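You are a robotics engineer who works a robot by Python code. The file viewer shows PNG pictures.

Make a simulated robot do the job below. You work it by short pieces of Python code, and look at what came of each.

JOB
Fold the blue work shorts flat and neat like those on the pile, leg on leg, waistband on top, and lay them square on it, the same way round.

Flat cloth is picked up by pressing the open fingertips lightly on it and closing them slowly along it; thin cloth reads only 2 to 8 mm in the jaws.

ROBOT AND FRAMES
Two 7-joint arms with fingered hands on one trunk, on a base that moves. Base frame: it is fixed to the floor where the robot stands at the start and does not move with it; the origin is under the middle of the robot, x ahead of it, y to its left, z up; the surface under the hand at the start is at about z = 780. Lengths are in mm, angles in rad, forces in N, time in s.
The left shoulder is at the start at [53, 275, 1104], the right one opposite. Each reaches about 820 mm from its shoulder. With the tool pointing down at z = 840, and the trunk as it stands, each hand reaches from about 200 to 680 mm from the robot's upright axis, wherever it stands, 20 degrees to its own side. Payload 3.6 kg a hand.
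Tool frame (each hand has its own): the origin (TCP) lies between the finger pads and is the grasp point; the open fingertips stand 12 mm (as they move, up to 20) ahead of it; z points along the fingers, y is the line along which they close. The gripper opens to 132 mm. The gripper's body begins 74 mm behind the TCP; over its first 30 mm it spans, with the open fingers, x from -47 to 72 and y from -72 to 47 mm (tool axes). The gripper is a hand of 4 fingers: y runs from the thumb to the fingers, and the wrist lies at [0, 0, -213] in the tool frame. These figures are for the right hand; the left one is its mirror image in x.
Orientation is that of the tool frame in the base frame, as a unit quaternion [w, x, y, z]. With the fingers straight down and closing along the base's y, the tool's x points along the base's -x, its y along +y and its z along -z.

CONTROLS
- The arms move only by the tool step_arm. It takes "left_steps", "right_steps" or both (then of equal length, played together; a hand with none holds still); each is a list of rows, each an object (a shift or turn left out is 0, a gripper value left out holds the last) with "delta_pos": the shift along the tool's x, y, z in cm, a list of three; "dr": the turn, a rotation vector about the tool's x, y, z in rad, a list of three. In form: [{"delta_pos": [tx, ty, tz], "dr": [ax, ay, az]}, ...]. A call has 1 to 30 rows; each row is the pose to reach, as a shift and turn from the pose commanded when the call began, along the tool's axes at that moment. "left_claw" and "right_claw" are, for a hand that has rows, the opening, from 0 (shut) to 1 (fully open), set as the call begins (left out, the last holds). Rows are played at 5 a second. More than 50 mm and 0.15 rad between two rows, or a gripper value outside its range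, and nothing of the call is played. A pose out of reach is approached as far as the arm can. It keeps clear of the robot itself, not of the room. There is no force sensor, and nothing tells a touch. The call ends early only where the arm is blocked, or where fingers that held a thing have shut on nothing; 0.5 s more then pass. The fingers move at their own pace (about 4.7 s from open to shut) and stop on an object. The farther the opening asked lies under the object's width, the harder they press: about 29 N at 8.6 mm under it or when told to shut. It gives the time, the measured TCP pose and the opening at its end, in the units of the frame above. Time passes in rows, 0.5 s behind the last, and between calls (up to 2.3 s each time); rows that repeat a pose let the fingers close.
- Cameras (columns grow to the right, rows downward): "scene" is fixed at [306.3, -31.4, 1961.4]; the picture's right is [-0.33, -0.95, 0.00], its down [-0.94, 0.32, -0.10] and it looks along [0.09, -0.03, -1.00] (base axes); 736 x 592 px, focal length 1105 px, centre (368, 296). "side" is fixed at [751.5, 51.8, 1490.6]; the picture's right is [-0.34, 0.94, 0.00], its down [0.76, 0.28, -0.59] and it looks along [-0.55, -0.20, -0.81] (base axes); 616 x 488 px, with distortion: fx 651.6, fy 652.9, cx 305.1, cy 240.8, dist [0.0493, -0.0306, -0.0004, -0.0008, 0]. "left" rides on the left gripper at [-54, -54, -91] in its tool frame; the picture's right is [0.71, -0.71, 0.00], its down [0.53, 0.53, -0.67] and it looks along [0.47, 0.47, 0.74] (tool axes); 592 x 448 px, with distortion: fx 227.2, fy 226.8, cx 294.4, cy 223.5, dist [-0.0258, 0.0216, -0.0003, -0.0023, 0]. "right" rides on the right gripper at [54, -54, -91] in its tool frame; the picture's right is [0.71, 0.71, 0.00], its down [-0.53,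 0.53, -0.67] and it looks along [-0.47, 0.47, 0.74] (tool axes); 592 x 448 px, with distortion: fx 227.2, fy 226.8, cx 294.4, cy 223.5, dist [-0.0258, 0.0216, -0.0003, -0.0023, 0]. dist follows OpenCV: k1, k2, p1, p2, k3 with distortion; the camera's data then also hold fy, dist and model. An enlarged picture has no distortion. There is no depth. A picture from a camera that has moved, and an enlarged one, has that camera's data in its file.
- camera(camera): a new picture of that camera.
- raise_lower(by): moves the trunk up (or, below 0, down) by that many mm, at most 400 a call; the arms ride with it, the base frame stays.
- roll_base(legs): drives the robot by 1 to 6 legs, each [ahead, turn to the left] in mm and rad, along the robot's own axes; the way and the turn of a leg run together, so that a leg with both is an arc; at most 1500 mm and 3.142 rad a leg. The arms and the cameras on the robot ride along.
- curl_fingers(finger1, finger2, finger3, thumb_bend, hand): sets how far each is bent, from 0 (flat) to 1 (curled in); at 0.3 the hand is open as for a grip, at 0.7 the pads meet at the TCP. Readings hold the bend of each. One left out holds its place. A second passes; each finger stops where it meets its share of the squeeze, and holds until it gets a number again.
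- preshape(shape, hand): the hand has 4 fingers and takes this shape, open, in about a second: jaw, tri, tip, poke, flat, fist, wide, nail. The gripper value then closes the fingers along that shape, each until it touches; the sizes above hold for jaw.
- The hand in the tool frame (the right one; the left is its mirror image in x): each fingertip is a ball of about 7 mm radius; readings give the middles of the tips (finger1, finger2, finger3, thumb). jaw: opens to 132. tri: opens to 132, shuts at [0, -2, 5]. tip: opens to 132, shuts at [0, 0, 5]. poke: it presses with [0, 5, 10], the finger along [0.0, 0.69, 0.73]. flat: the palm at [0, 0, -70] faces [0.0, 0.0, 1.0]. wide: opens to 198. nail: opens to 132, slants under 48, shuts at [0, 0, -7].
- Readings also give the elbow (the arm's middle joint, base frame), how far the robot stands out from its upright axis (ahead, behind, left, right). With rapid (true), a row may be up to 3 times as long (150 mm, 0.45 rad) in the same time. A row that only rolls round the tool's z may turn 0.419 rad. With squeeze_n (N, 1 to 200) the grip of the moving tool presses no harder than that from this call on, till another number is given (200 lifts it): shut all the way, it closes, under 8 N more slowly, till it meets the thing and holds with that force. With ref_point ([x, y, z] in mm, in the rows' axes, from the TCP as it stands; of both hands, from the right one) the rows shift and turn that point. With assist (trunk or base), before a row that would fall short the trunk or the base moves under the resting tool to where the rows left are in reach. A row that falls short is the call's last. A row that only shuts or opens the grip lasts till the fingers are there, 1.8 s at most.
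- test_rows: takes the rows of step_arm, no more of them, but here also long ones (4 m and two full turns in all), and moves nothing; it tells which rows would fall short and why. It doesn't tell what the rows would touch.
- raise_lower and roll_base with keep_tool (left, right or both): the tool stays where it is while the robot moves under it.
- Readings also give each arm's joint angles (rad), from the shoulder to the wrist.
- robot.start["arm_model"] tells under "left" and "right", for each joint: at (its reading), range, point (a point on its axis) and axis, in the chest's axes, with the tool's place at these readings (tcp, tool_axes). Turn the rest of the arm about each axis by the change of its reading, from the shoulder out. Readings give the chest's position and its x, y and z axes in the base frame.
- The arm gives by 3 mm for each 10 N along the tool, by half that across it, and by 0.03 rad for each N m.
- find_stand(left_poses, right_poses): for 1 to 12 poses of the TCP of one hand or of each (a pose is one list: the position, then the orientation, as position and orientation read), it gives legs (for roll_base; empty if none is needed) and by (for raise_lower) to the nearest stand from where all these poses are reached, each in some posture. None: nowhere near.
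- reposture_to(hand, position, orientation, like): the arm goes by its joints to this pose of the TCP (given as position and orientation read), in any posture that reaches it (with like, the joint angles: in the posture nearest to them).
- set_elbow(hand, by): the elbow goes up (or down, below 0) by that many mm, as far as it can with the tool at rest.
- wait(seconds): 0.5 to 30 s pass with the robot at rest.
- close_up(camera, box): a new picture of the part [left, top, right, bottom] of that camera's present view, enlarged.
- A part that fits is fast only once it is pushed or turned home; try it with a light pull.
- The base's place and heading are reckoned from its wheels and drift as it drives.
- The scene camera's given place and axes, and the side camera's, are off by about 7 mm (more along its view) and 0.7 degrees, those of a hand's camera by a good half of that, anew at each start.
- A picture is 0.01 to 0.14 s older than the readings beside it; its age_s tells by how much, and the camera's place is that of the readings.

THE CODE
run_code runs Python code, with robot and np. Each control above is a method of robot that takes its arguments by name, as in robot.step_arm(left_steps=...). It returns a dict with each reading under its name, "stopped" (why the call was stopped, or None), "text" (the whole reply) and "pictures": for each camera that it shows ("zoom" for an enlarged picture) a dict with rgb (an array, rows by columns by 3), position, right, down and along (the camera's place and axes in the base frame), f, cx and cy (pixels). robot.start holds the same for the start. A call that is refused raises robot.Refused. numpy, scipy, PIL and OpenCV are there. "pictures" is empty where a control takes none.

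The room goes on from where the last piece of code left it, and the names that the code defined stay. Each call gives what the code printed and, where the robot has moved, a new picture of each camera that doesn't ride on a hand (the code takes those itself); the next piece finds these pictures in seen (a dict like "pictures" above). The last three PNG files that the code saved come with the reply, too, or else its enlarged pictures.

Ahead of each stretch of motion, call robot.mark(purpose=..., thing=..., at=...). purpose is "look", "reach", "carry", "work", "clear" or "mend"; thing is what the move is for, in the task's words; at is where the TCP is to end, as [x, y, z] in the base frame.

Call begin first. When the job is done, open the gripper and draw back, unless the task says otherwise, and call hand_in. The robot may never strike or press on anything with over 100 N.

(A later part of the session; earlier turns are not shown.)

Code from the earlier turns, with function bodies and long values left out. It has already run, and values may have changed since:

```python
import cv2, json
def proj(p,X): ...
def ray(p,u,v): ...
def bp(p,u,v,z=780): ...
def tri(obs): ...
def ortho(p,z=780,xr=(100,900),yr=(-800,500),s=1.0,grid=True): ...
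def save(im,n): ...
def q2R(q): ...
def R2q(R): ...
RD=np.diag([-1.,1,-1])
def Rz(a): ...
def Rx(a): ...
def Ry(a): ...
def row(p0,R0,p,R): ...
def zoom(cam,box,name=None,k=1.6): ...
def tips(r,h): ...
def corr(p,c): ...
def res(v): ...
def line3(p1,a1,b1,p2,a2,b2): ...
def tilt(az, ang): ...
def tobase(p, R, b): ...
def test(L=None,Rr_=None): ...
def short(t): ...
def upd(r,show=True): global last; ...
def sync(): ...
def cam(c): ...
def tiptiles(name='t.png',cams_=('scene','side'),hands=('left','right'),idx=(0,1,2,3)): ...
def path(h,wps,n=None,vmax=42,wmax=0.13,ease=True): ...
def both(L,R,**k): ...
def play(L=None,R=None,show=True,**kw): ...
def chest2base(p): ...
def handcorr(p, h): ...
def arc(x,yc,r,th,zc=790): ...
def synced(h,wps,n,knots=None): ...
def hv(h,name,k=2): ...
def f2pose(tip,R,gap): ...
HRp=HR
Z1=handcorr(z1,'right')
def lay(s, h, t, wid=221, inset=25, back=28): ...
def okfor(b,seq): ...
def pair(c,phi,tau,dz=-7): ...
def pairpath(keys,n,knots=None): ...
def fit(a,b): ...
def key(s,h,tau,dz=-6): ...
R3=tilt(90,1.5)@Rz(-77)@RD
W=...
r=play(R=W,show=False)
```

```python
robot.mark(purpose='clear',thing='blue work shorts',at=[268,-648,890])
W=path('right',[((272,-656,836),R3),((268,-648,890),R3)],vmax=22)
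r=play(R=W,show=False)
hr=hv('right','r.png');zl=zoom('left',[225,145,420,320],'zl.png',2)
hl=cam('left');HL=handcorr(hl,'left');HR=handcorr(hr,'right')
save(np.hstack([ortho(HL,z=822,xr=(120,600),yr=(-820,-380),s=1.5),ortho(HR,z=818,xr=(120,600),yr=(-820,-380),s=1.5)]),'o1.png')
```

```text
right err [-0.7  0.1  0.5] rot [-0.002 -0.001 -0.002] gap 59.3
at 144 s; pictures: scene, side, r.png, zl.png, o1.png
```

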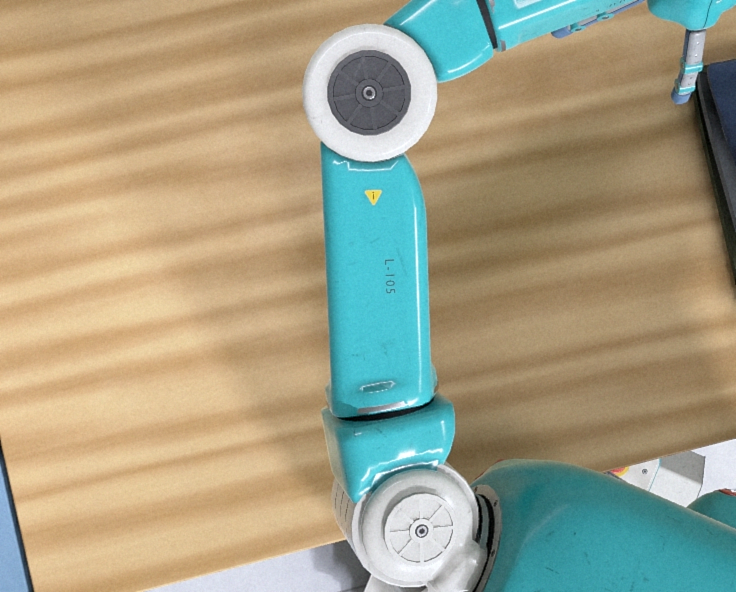

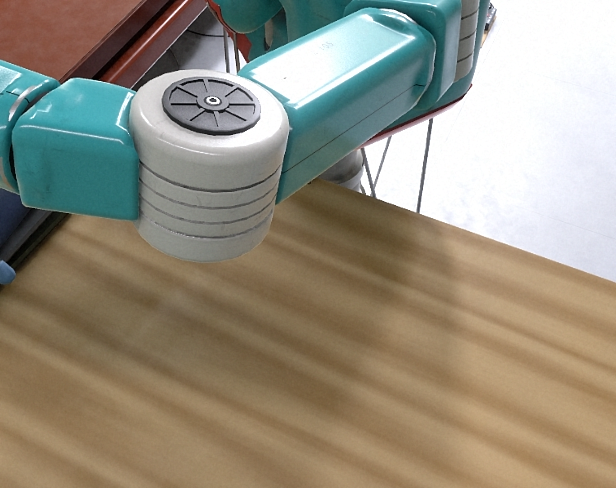

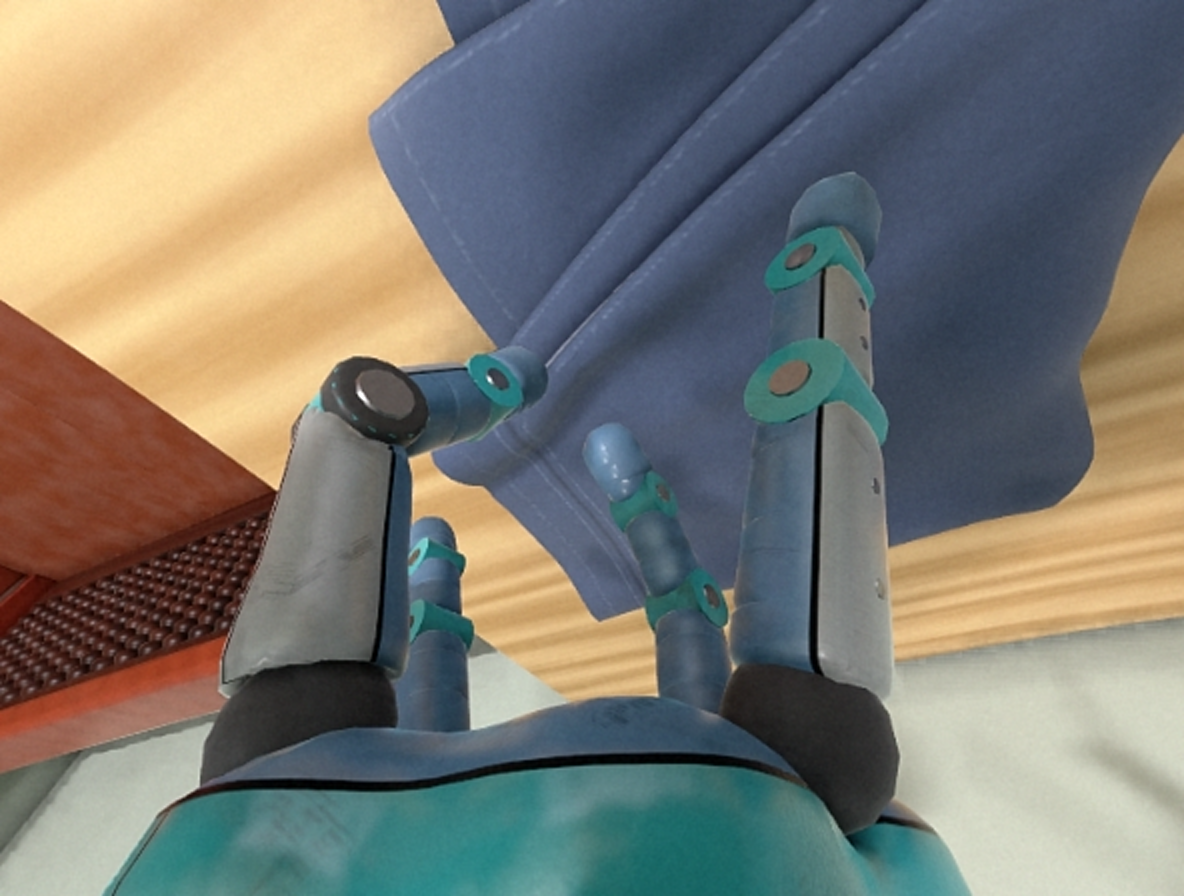

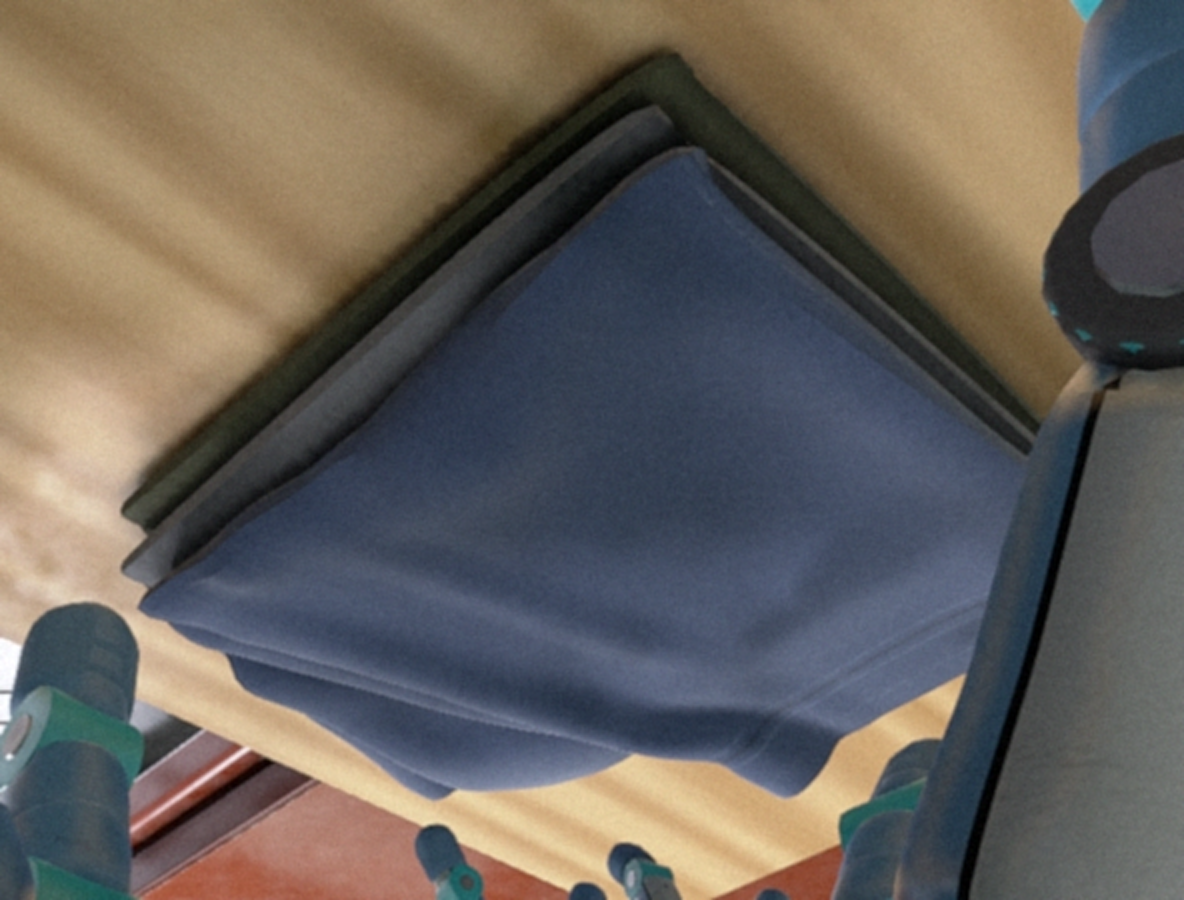

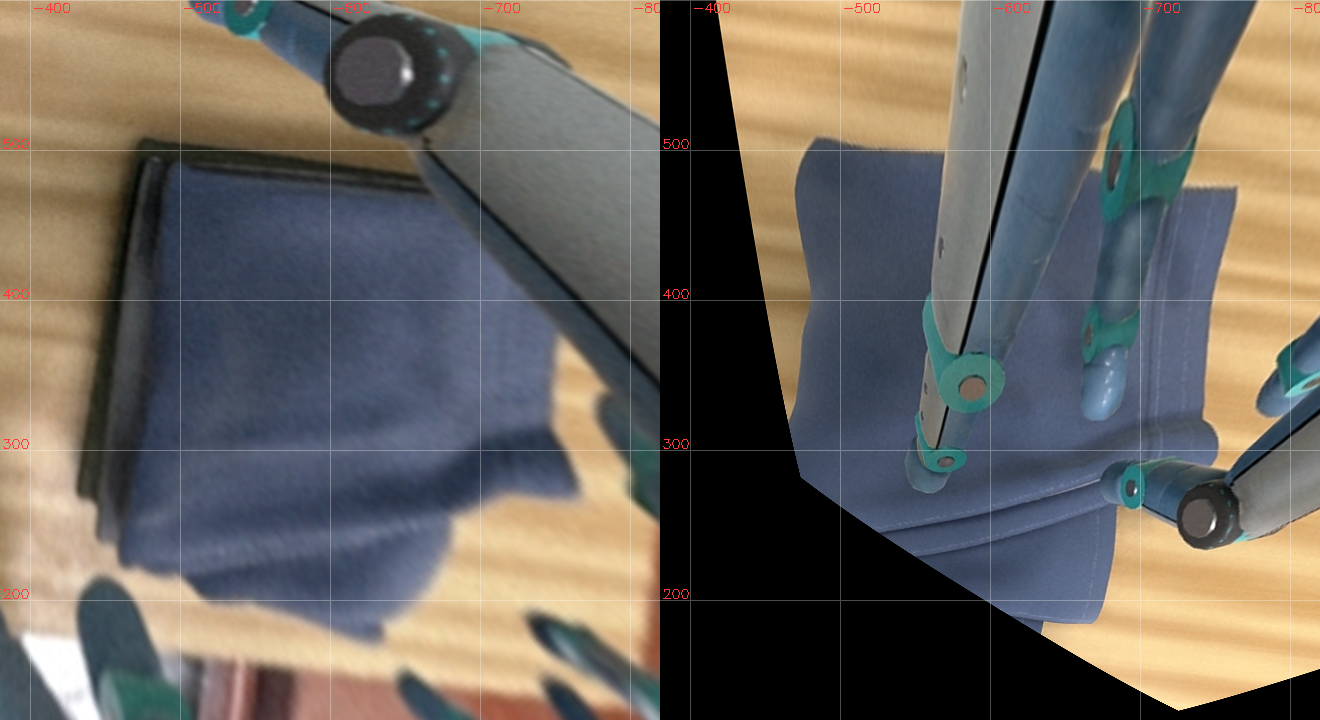

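```python
save(np.hstack([ortho(Z1,z=809,xr=(120,600),yr=(-820,-380),s=1.5),ortho(HRp,z=809,xr=(120,600),yr=(-820,-380),s=1.5)]),'o2.png')
save(cv2.resize(Z1['rgb'],None,fx=2,fy=2,interpolation=cv2.INTER_CUBIC),'pile.png')
```

```text
at 144 s; pictures: o2.png, pile.png
```

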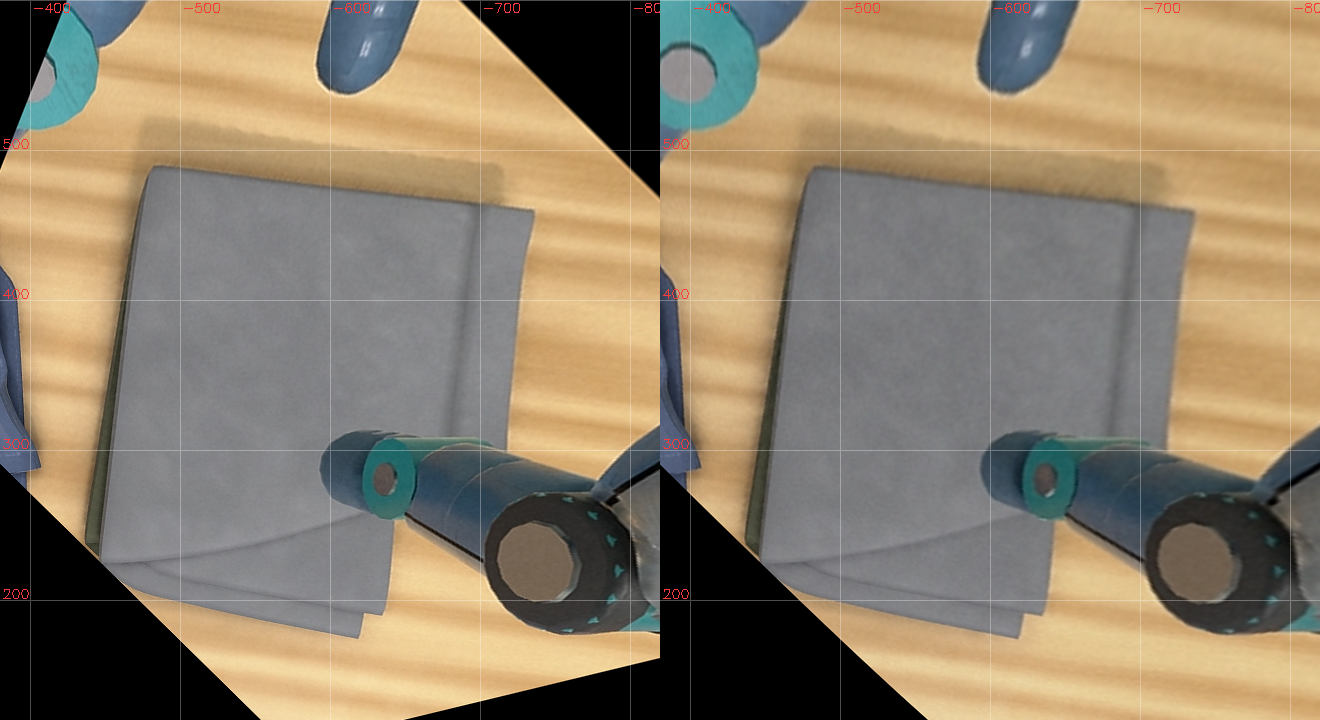

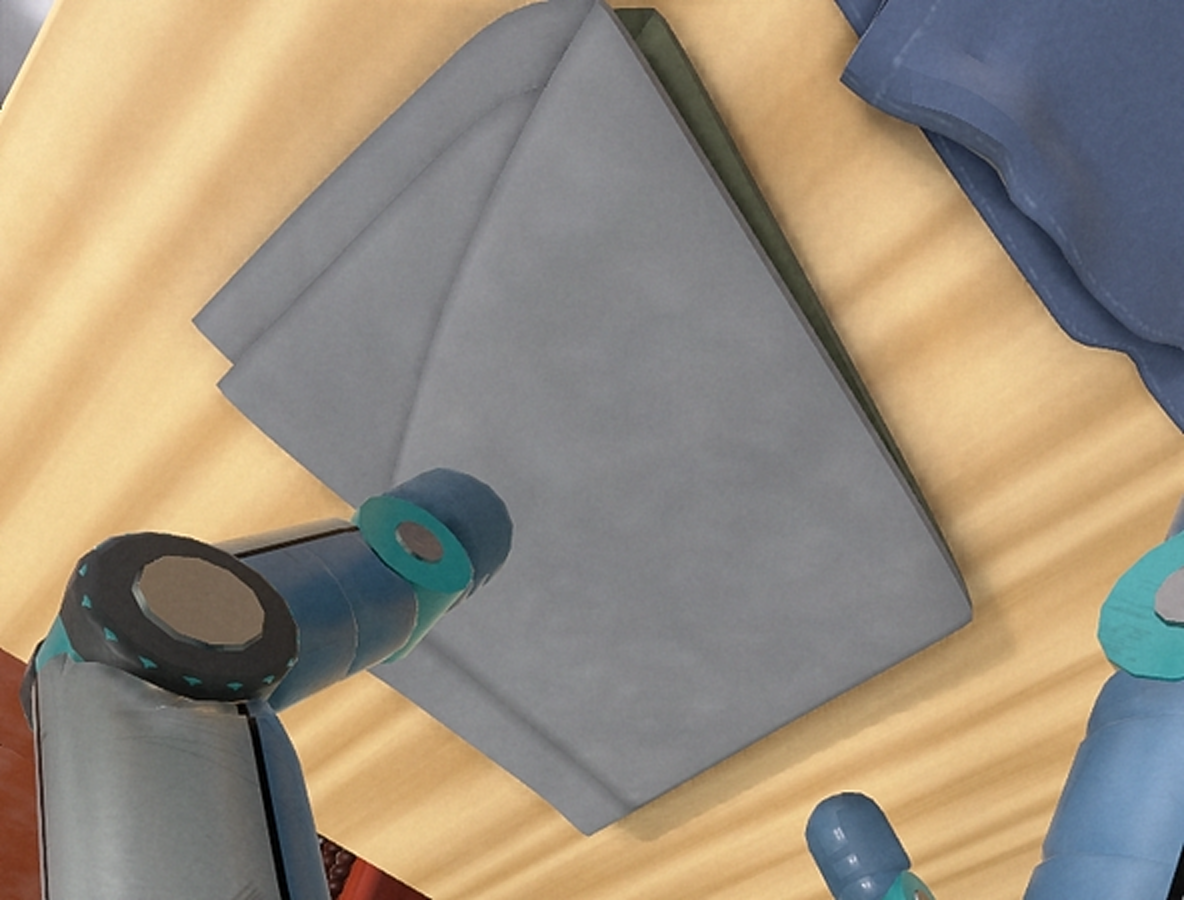

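```python
robot.mark(purpose='clear',thing='blue work shorts',at=[240,-560,1020])
R4=Rz(-84)@RD
W=path('right',[((260,-620,940),R4),((240,-560,1020),R4)],n=8)
print(short(test(None,W)))
r=play(R=W,right_claw=1.0)
hr=hv('right','r.png');zl=zoom('left',[225,145,420,320],'zl.png',2)
hl=cam('left');HL=handcorr(hl,'left');HR=handcorr(hr,'right')
save(np.hstack([ortho(Z1,z=809,xr=(120,600),yr=(-820,-380),s=1.5),ortho(HR,z=820,xr=(120,600),yr=(-820,-380),s=1.5)]),'o1.png')
```

```text
every row is in reach
t 146.2 stopped None base [-23.7, -191.9, -0.762] chest [-14.6, -201.1, 1086.5]
  left [519.1, -399.9, 1010.5] [0.001, -0.642, 0.767, 0.002] gap 131.5 tips [[-95.5, 0.2, -8.8], [0.1, 73.3, 5.4], [94.5, -0.2, -6.8], [0.3, -73.0, 5.5]] bend [0.05, 0.3, 0.07, 0.3] 
    q [1.721, 0.935, -1.309, 1.388, -1.337, 1.684, 1.415] elb [497.1, -114.2, 1187.0]
  right [239.5, -560.0, 1020.2] [0.002, 0.668, 0.744, -0.002] gap 131.1 tips [[91.9, 0.0, -6.1], [-0.6, 73.1, 5.2], [-93.7, 0.5, -7.1], [-0.1, -72.8, 5.2]] bend [0.09, 0.3, 0.07, 0.31] 
    q [1.819, 0.731, -1.26, 1.637, 1.864, -1.656, 0.436] elb [-20.9, -683.0, 1201.9]
right err [-0.5 -0.   0.2] rot [-0.006 -0.     0.003] gap 131.1
at 146 s; pictures: scene, side, r.png, zl.png, o1.png
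```

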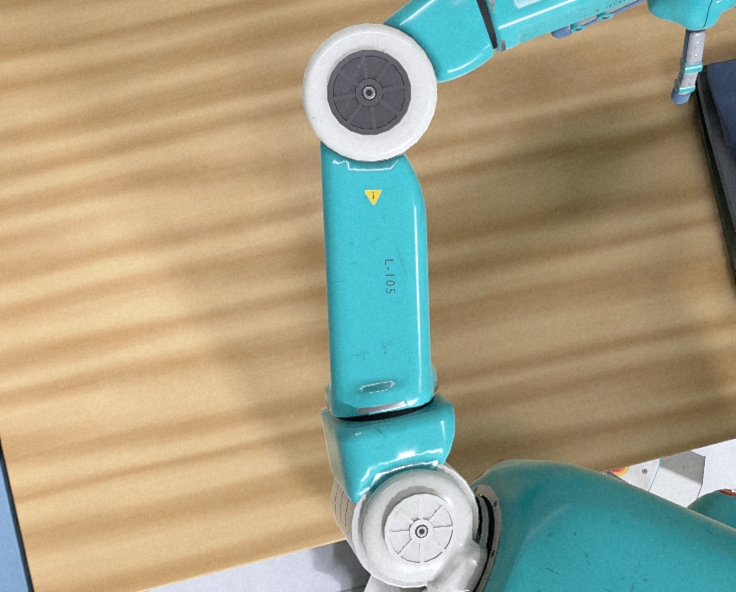

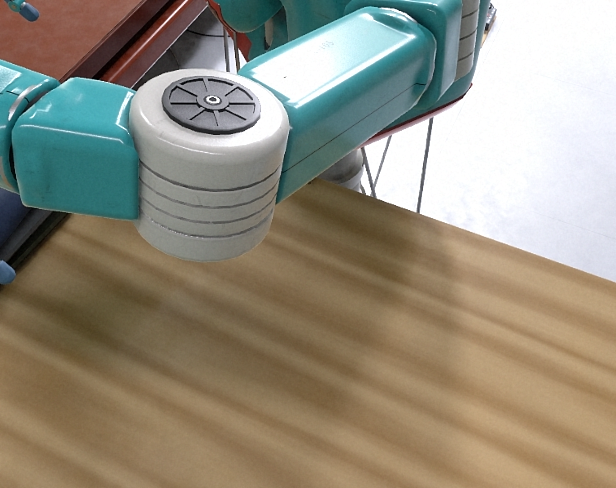

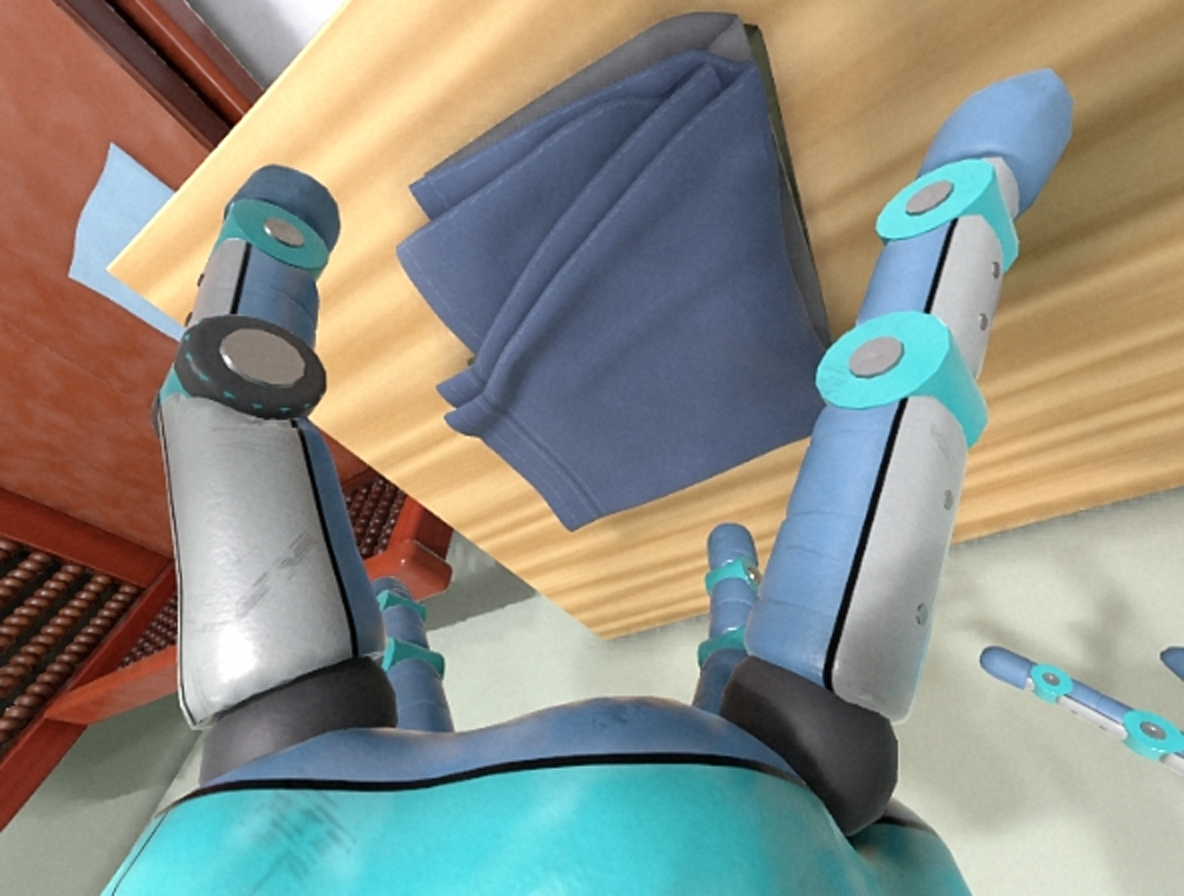

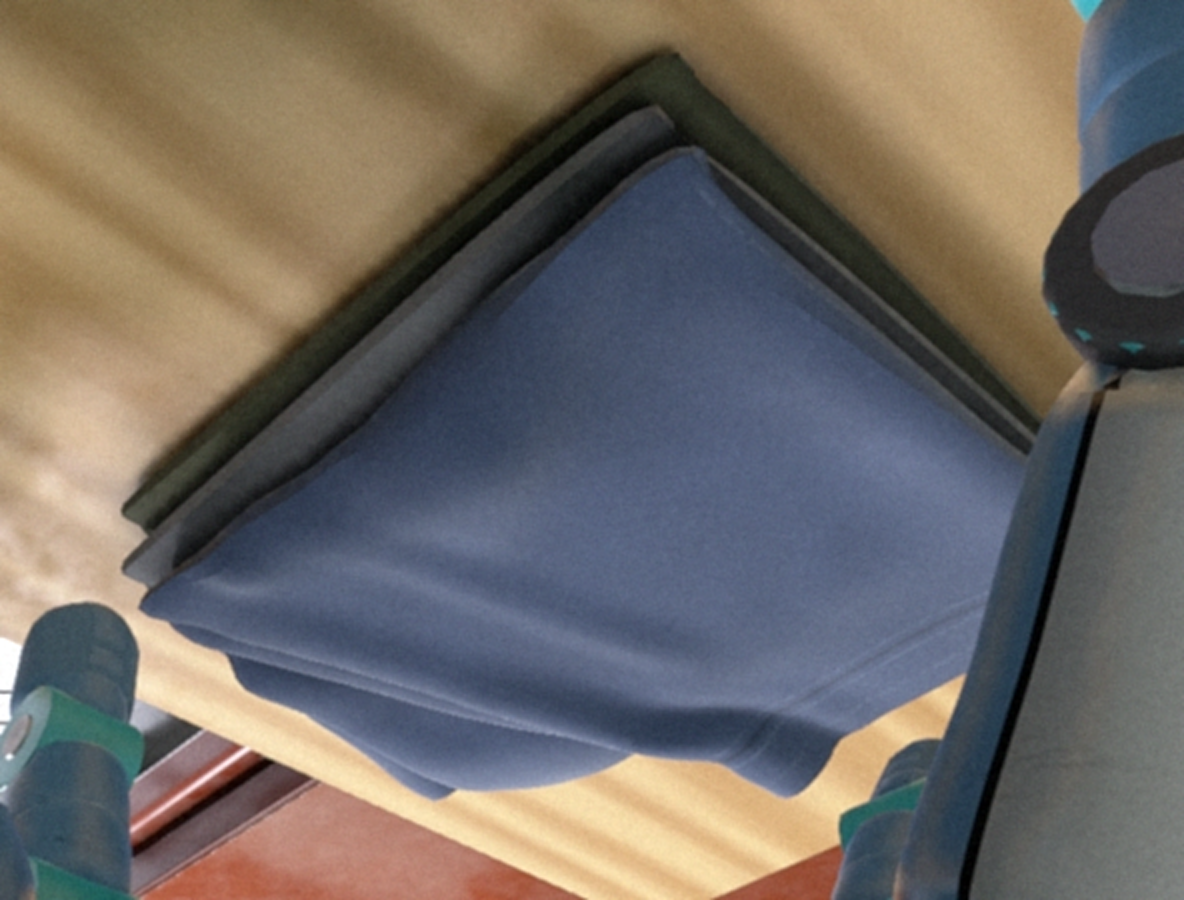

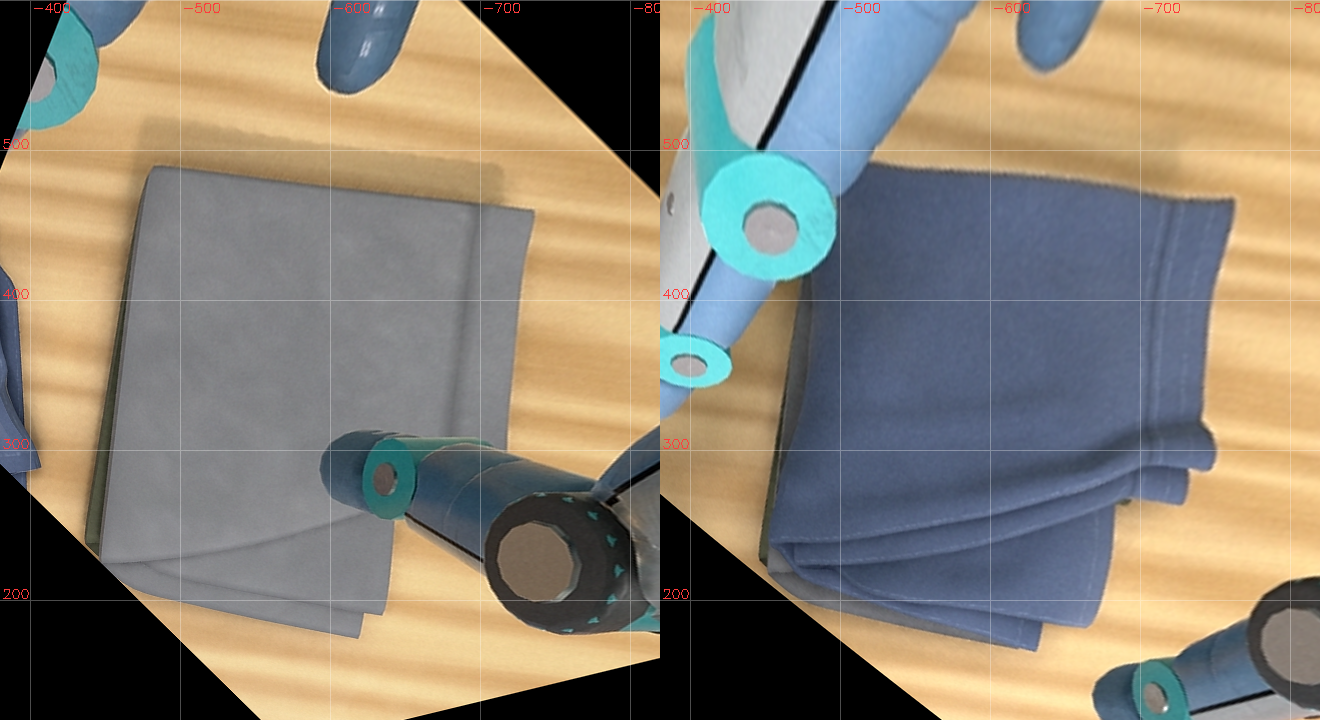

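```python
zr=zoom('right',[190,0,430,280],'zr.png',2); ZR=handcorr(zr,'right')
for z in (780,600,450,0): print(z,bp(HR,55,115,z).round(0))
X=bp(HR,55,115,500)
for n in ['HRp','HL','H','h0','h1','lc','rc','sd','sc']:
    p=globals()[n]; print(n,[proj(p,bp(HR,55,115,z)).round(0).tolist() for z in (700,450)])
save(cv2.resize(HRp['rgb'],None,fx=2,fy=2,interpolation=cv2.INTER_CUBIC),'old.png')
ZL=handcorr(zl,'left')
X,e=tri([(HR,444/2,420/2),(ZL,(790-8)/2,(797-25)/2)]);print('corner',X.round(0),e)
print('waist far corner',bp(HR,572/2,530/2,822).round(0))
```

```text
780 [  57. -829.  780.]
600 [  -12. -1002.   600.]
450 [  -69. -1146.   450.]
0 [ -239. -1578.     0.]
HRp [[21.0, 137.0], [43.0, 139.0]]
HL [[332.0, 309.0], [350.0, 283.0]]
H [[22787.0, -6.096235157614538e+28], [22787.0, -1.0952870300728235e+30]]
h0 [[22787.0, -4.1470793644049553e+30], [22787.0, -1.899716278359382e+31]]
h1 [[22787.0, -41921.0], [22787.0, -13957.0]]
lc [[22787.0, -206799.0], [22787.0, -24664.0]]
rc [[22787.0, -1.5544437472822797e+30], [22787.0, -9.803778666392686e+30]]
sd [[-46.0, 50.0], [-60.0, 91.0]]
sc [[1174.0, 386.0], [1231.0, 397.0]]
corner [ 287. -742.  827.] [np.float64(0.6914259570345062), np.float64(0.6914259570345671)]
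waist far corner [ 465. -758.  822.]
at 146 s; pictures: zr.png, old.png
```

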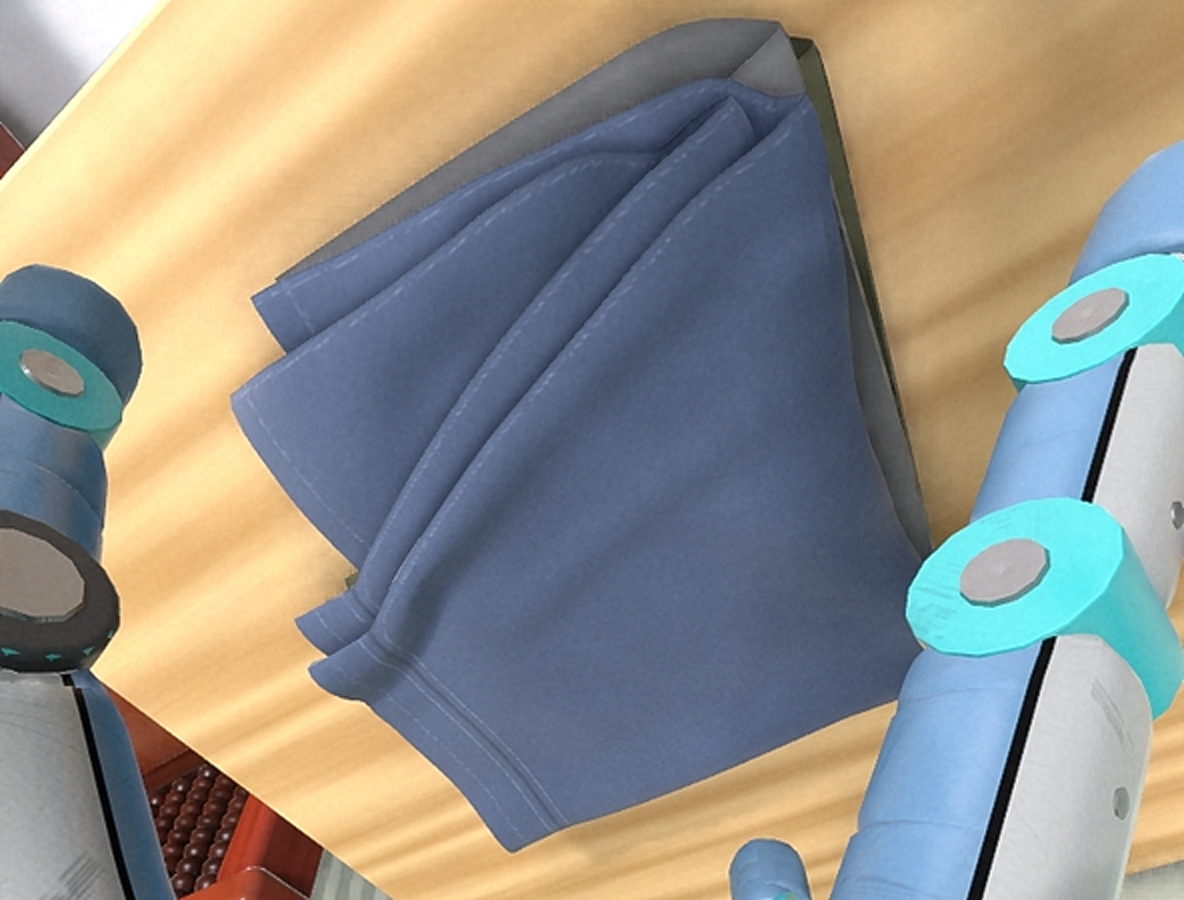

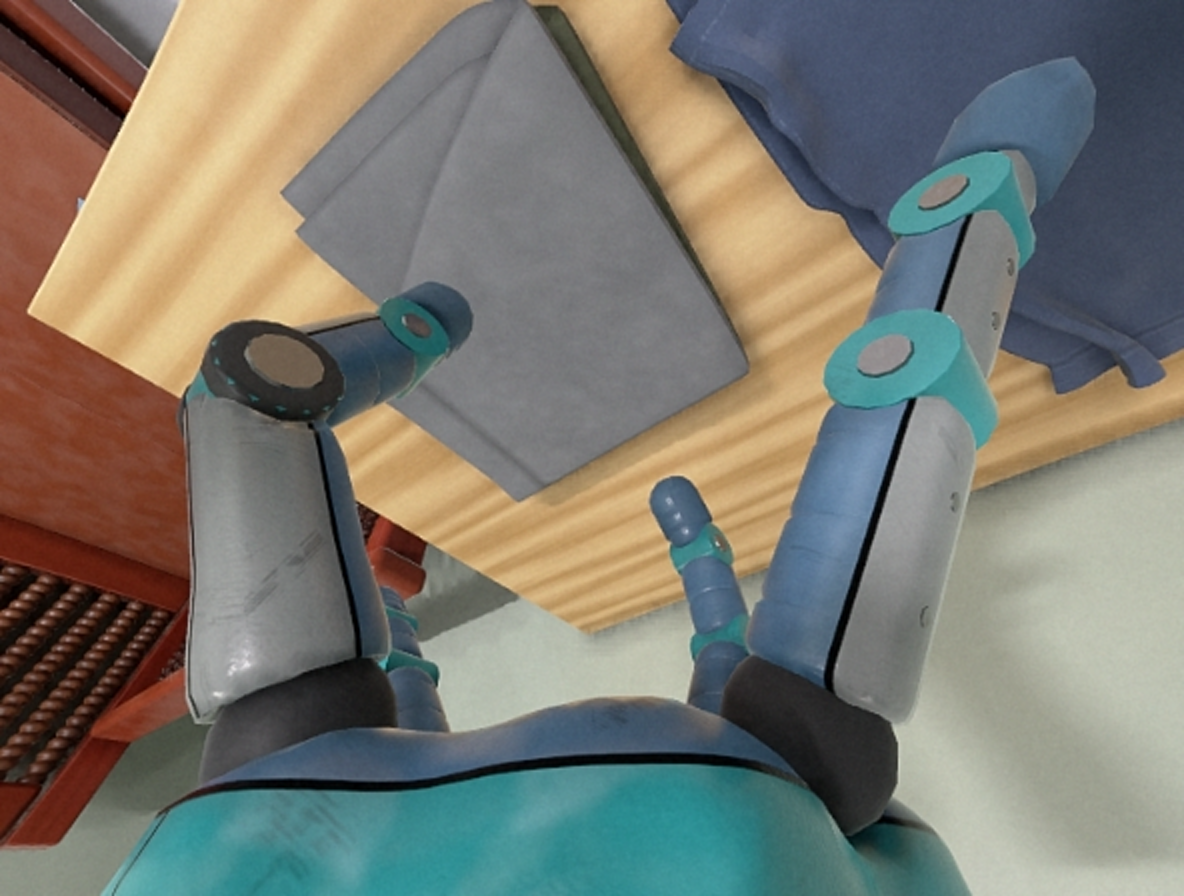

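Request:
hand_in()

```text
Handed in.
```

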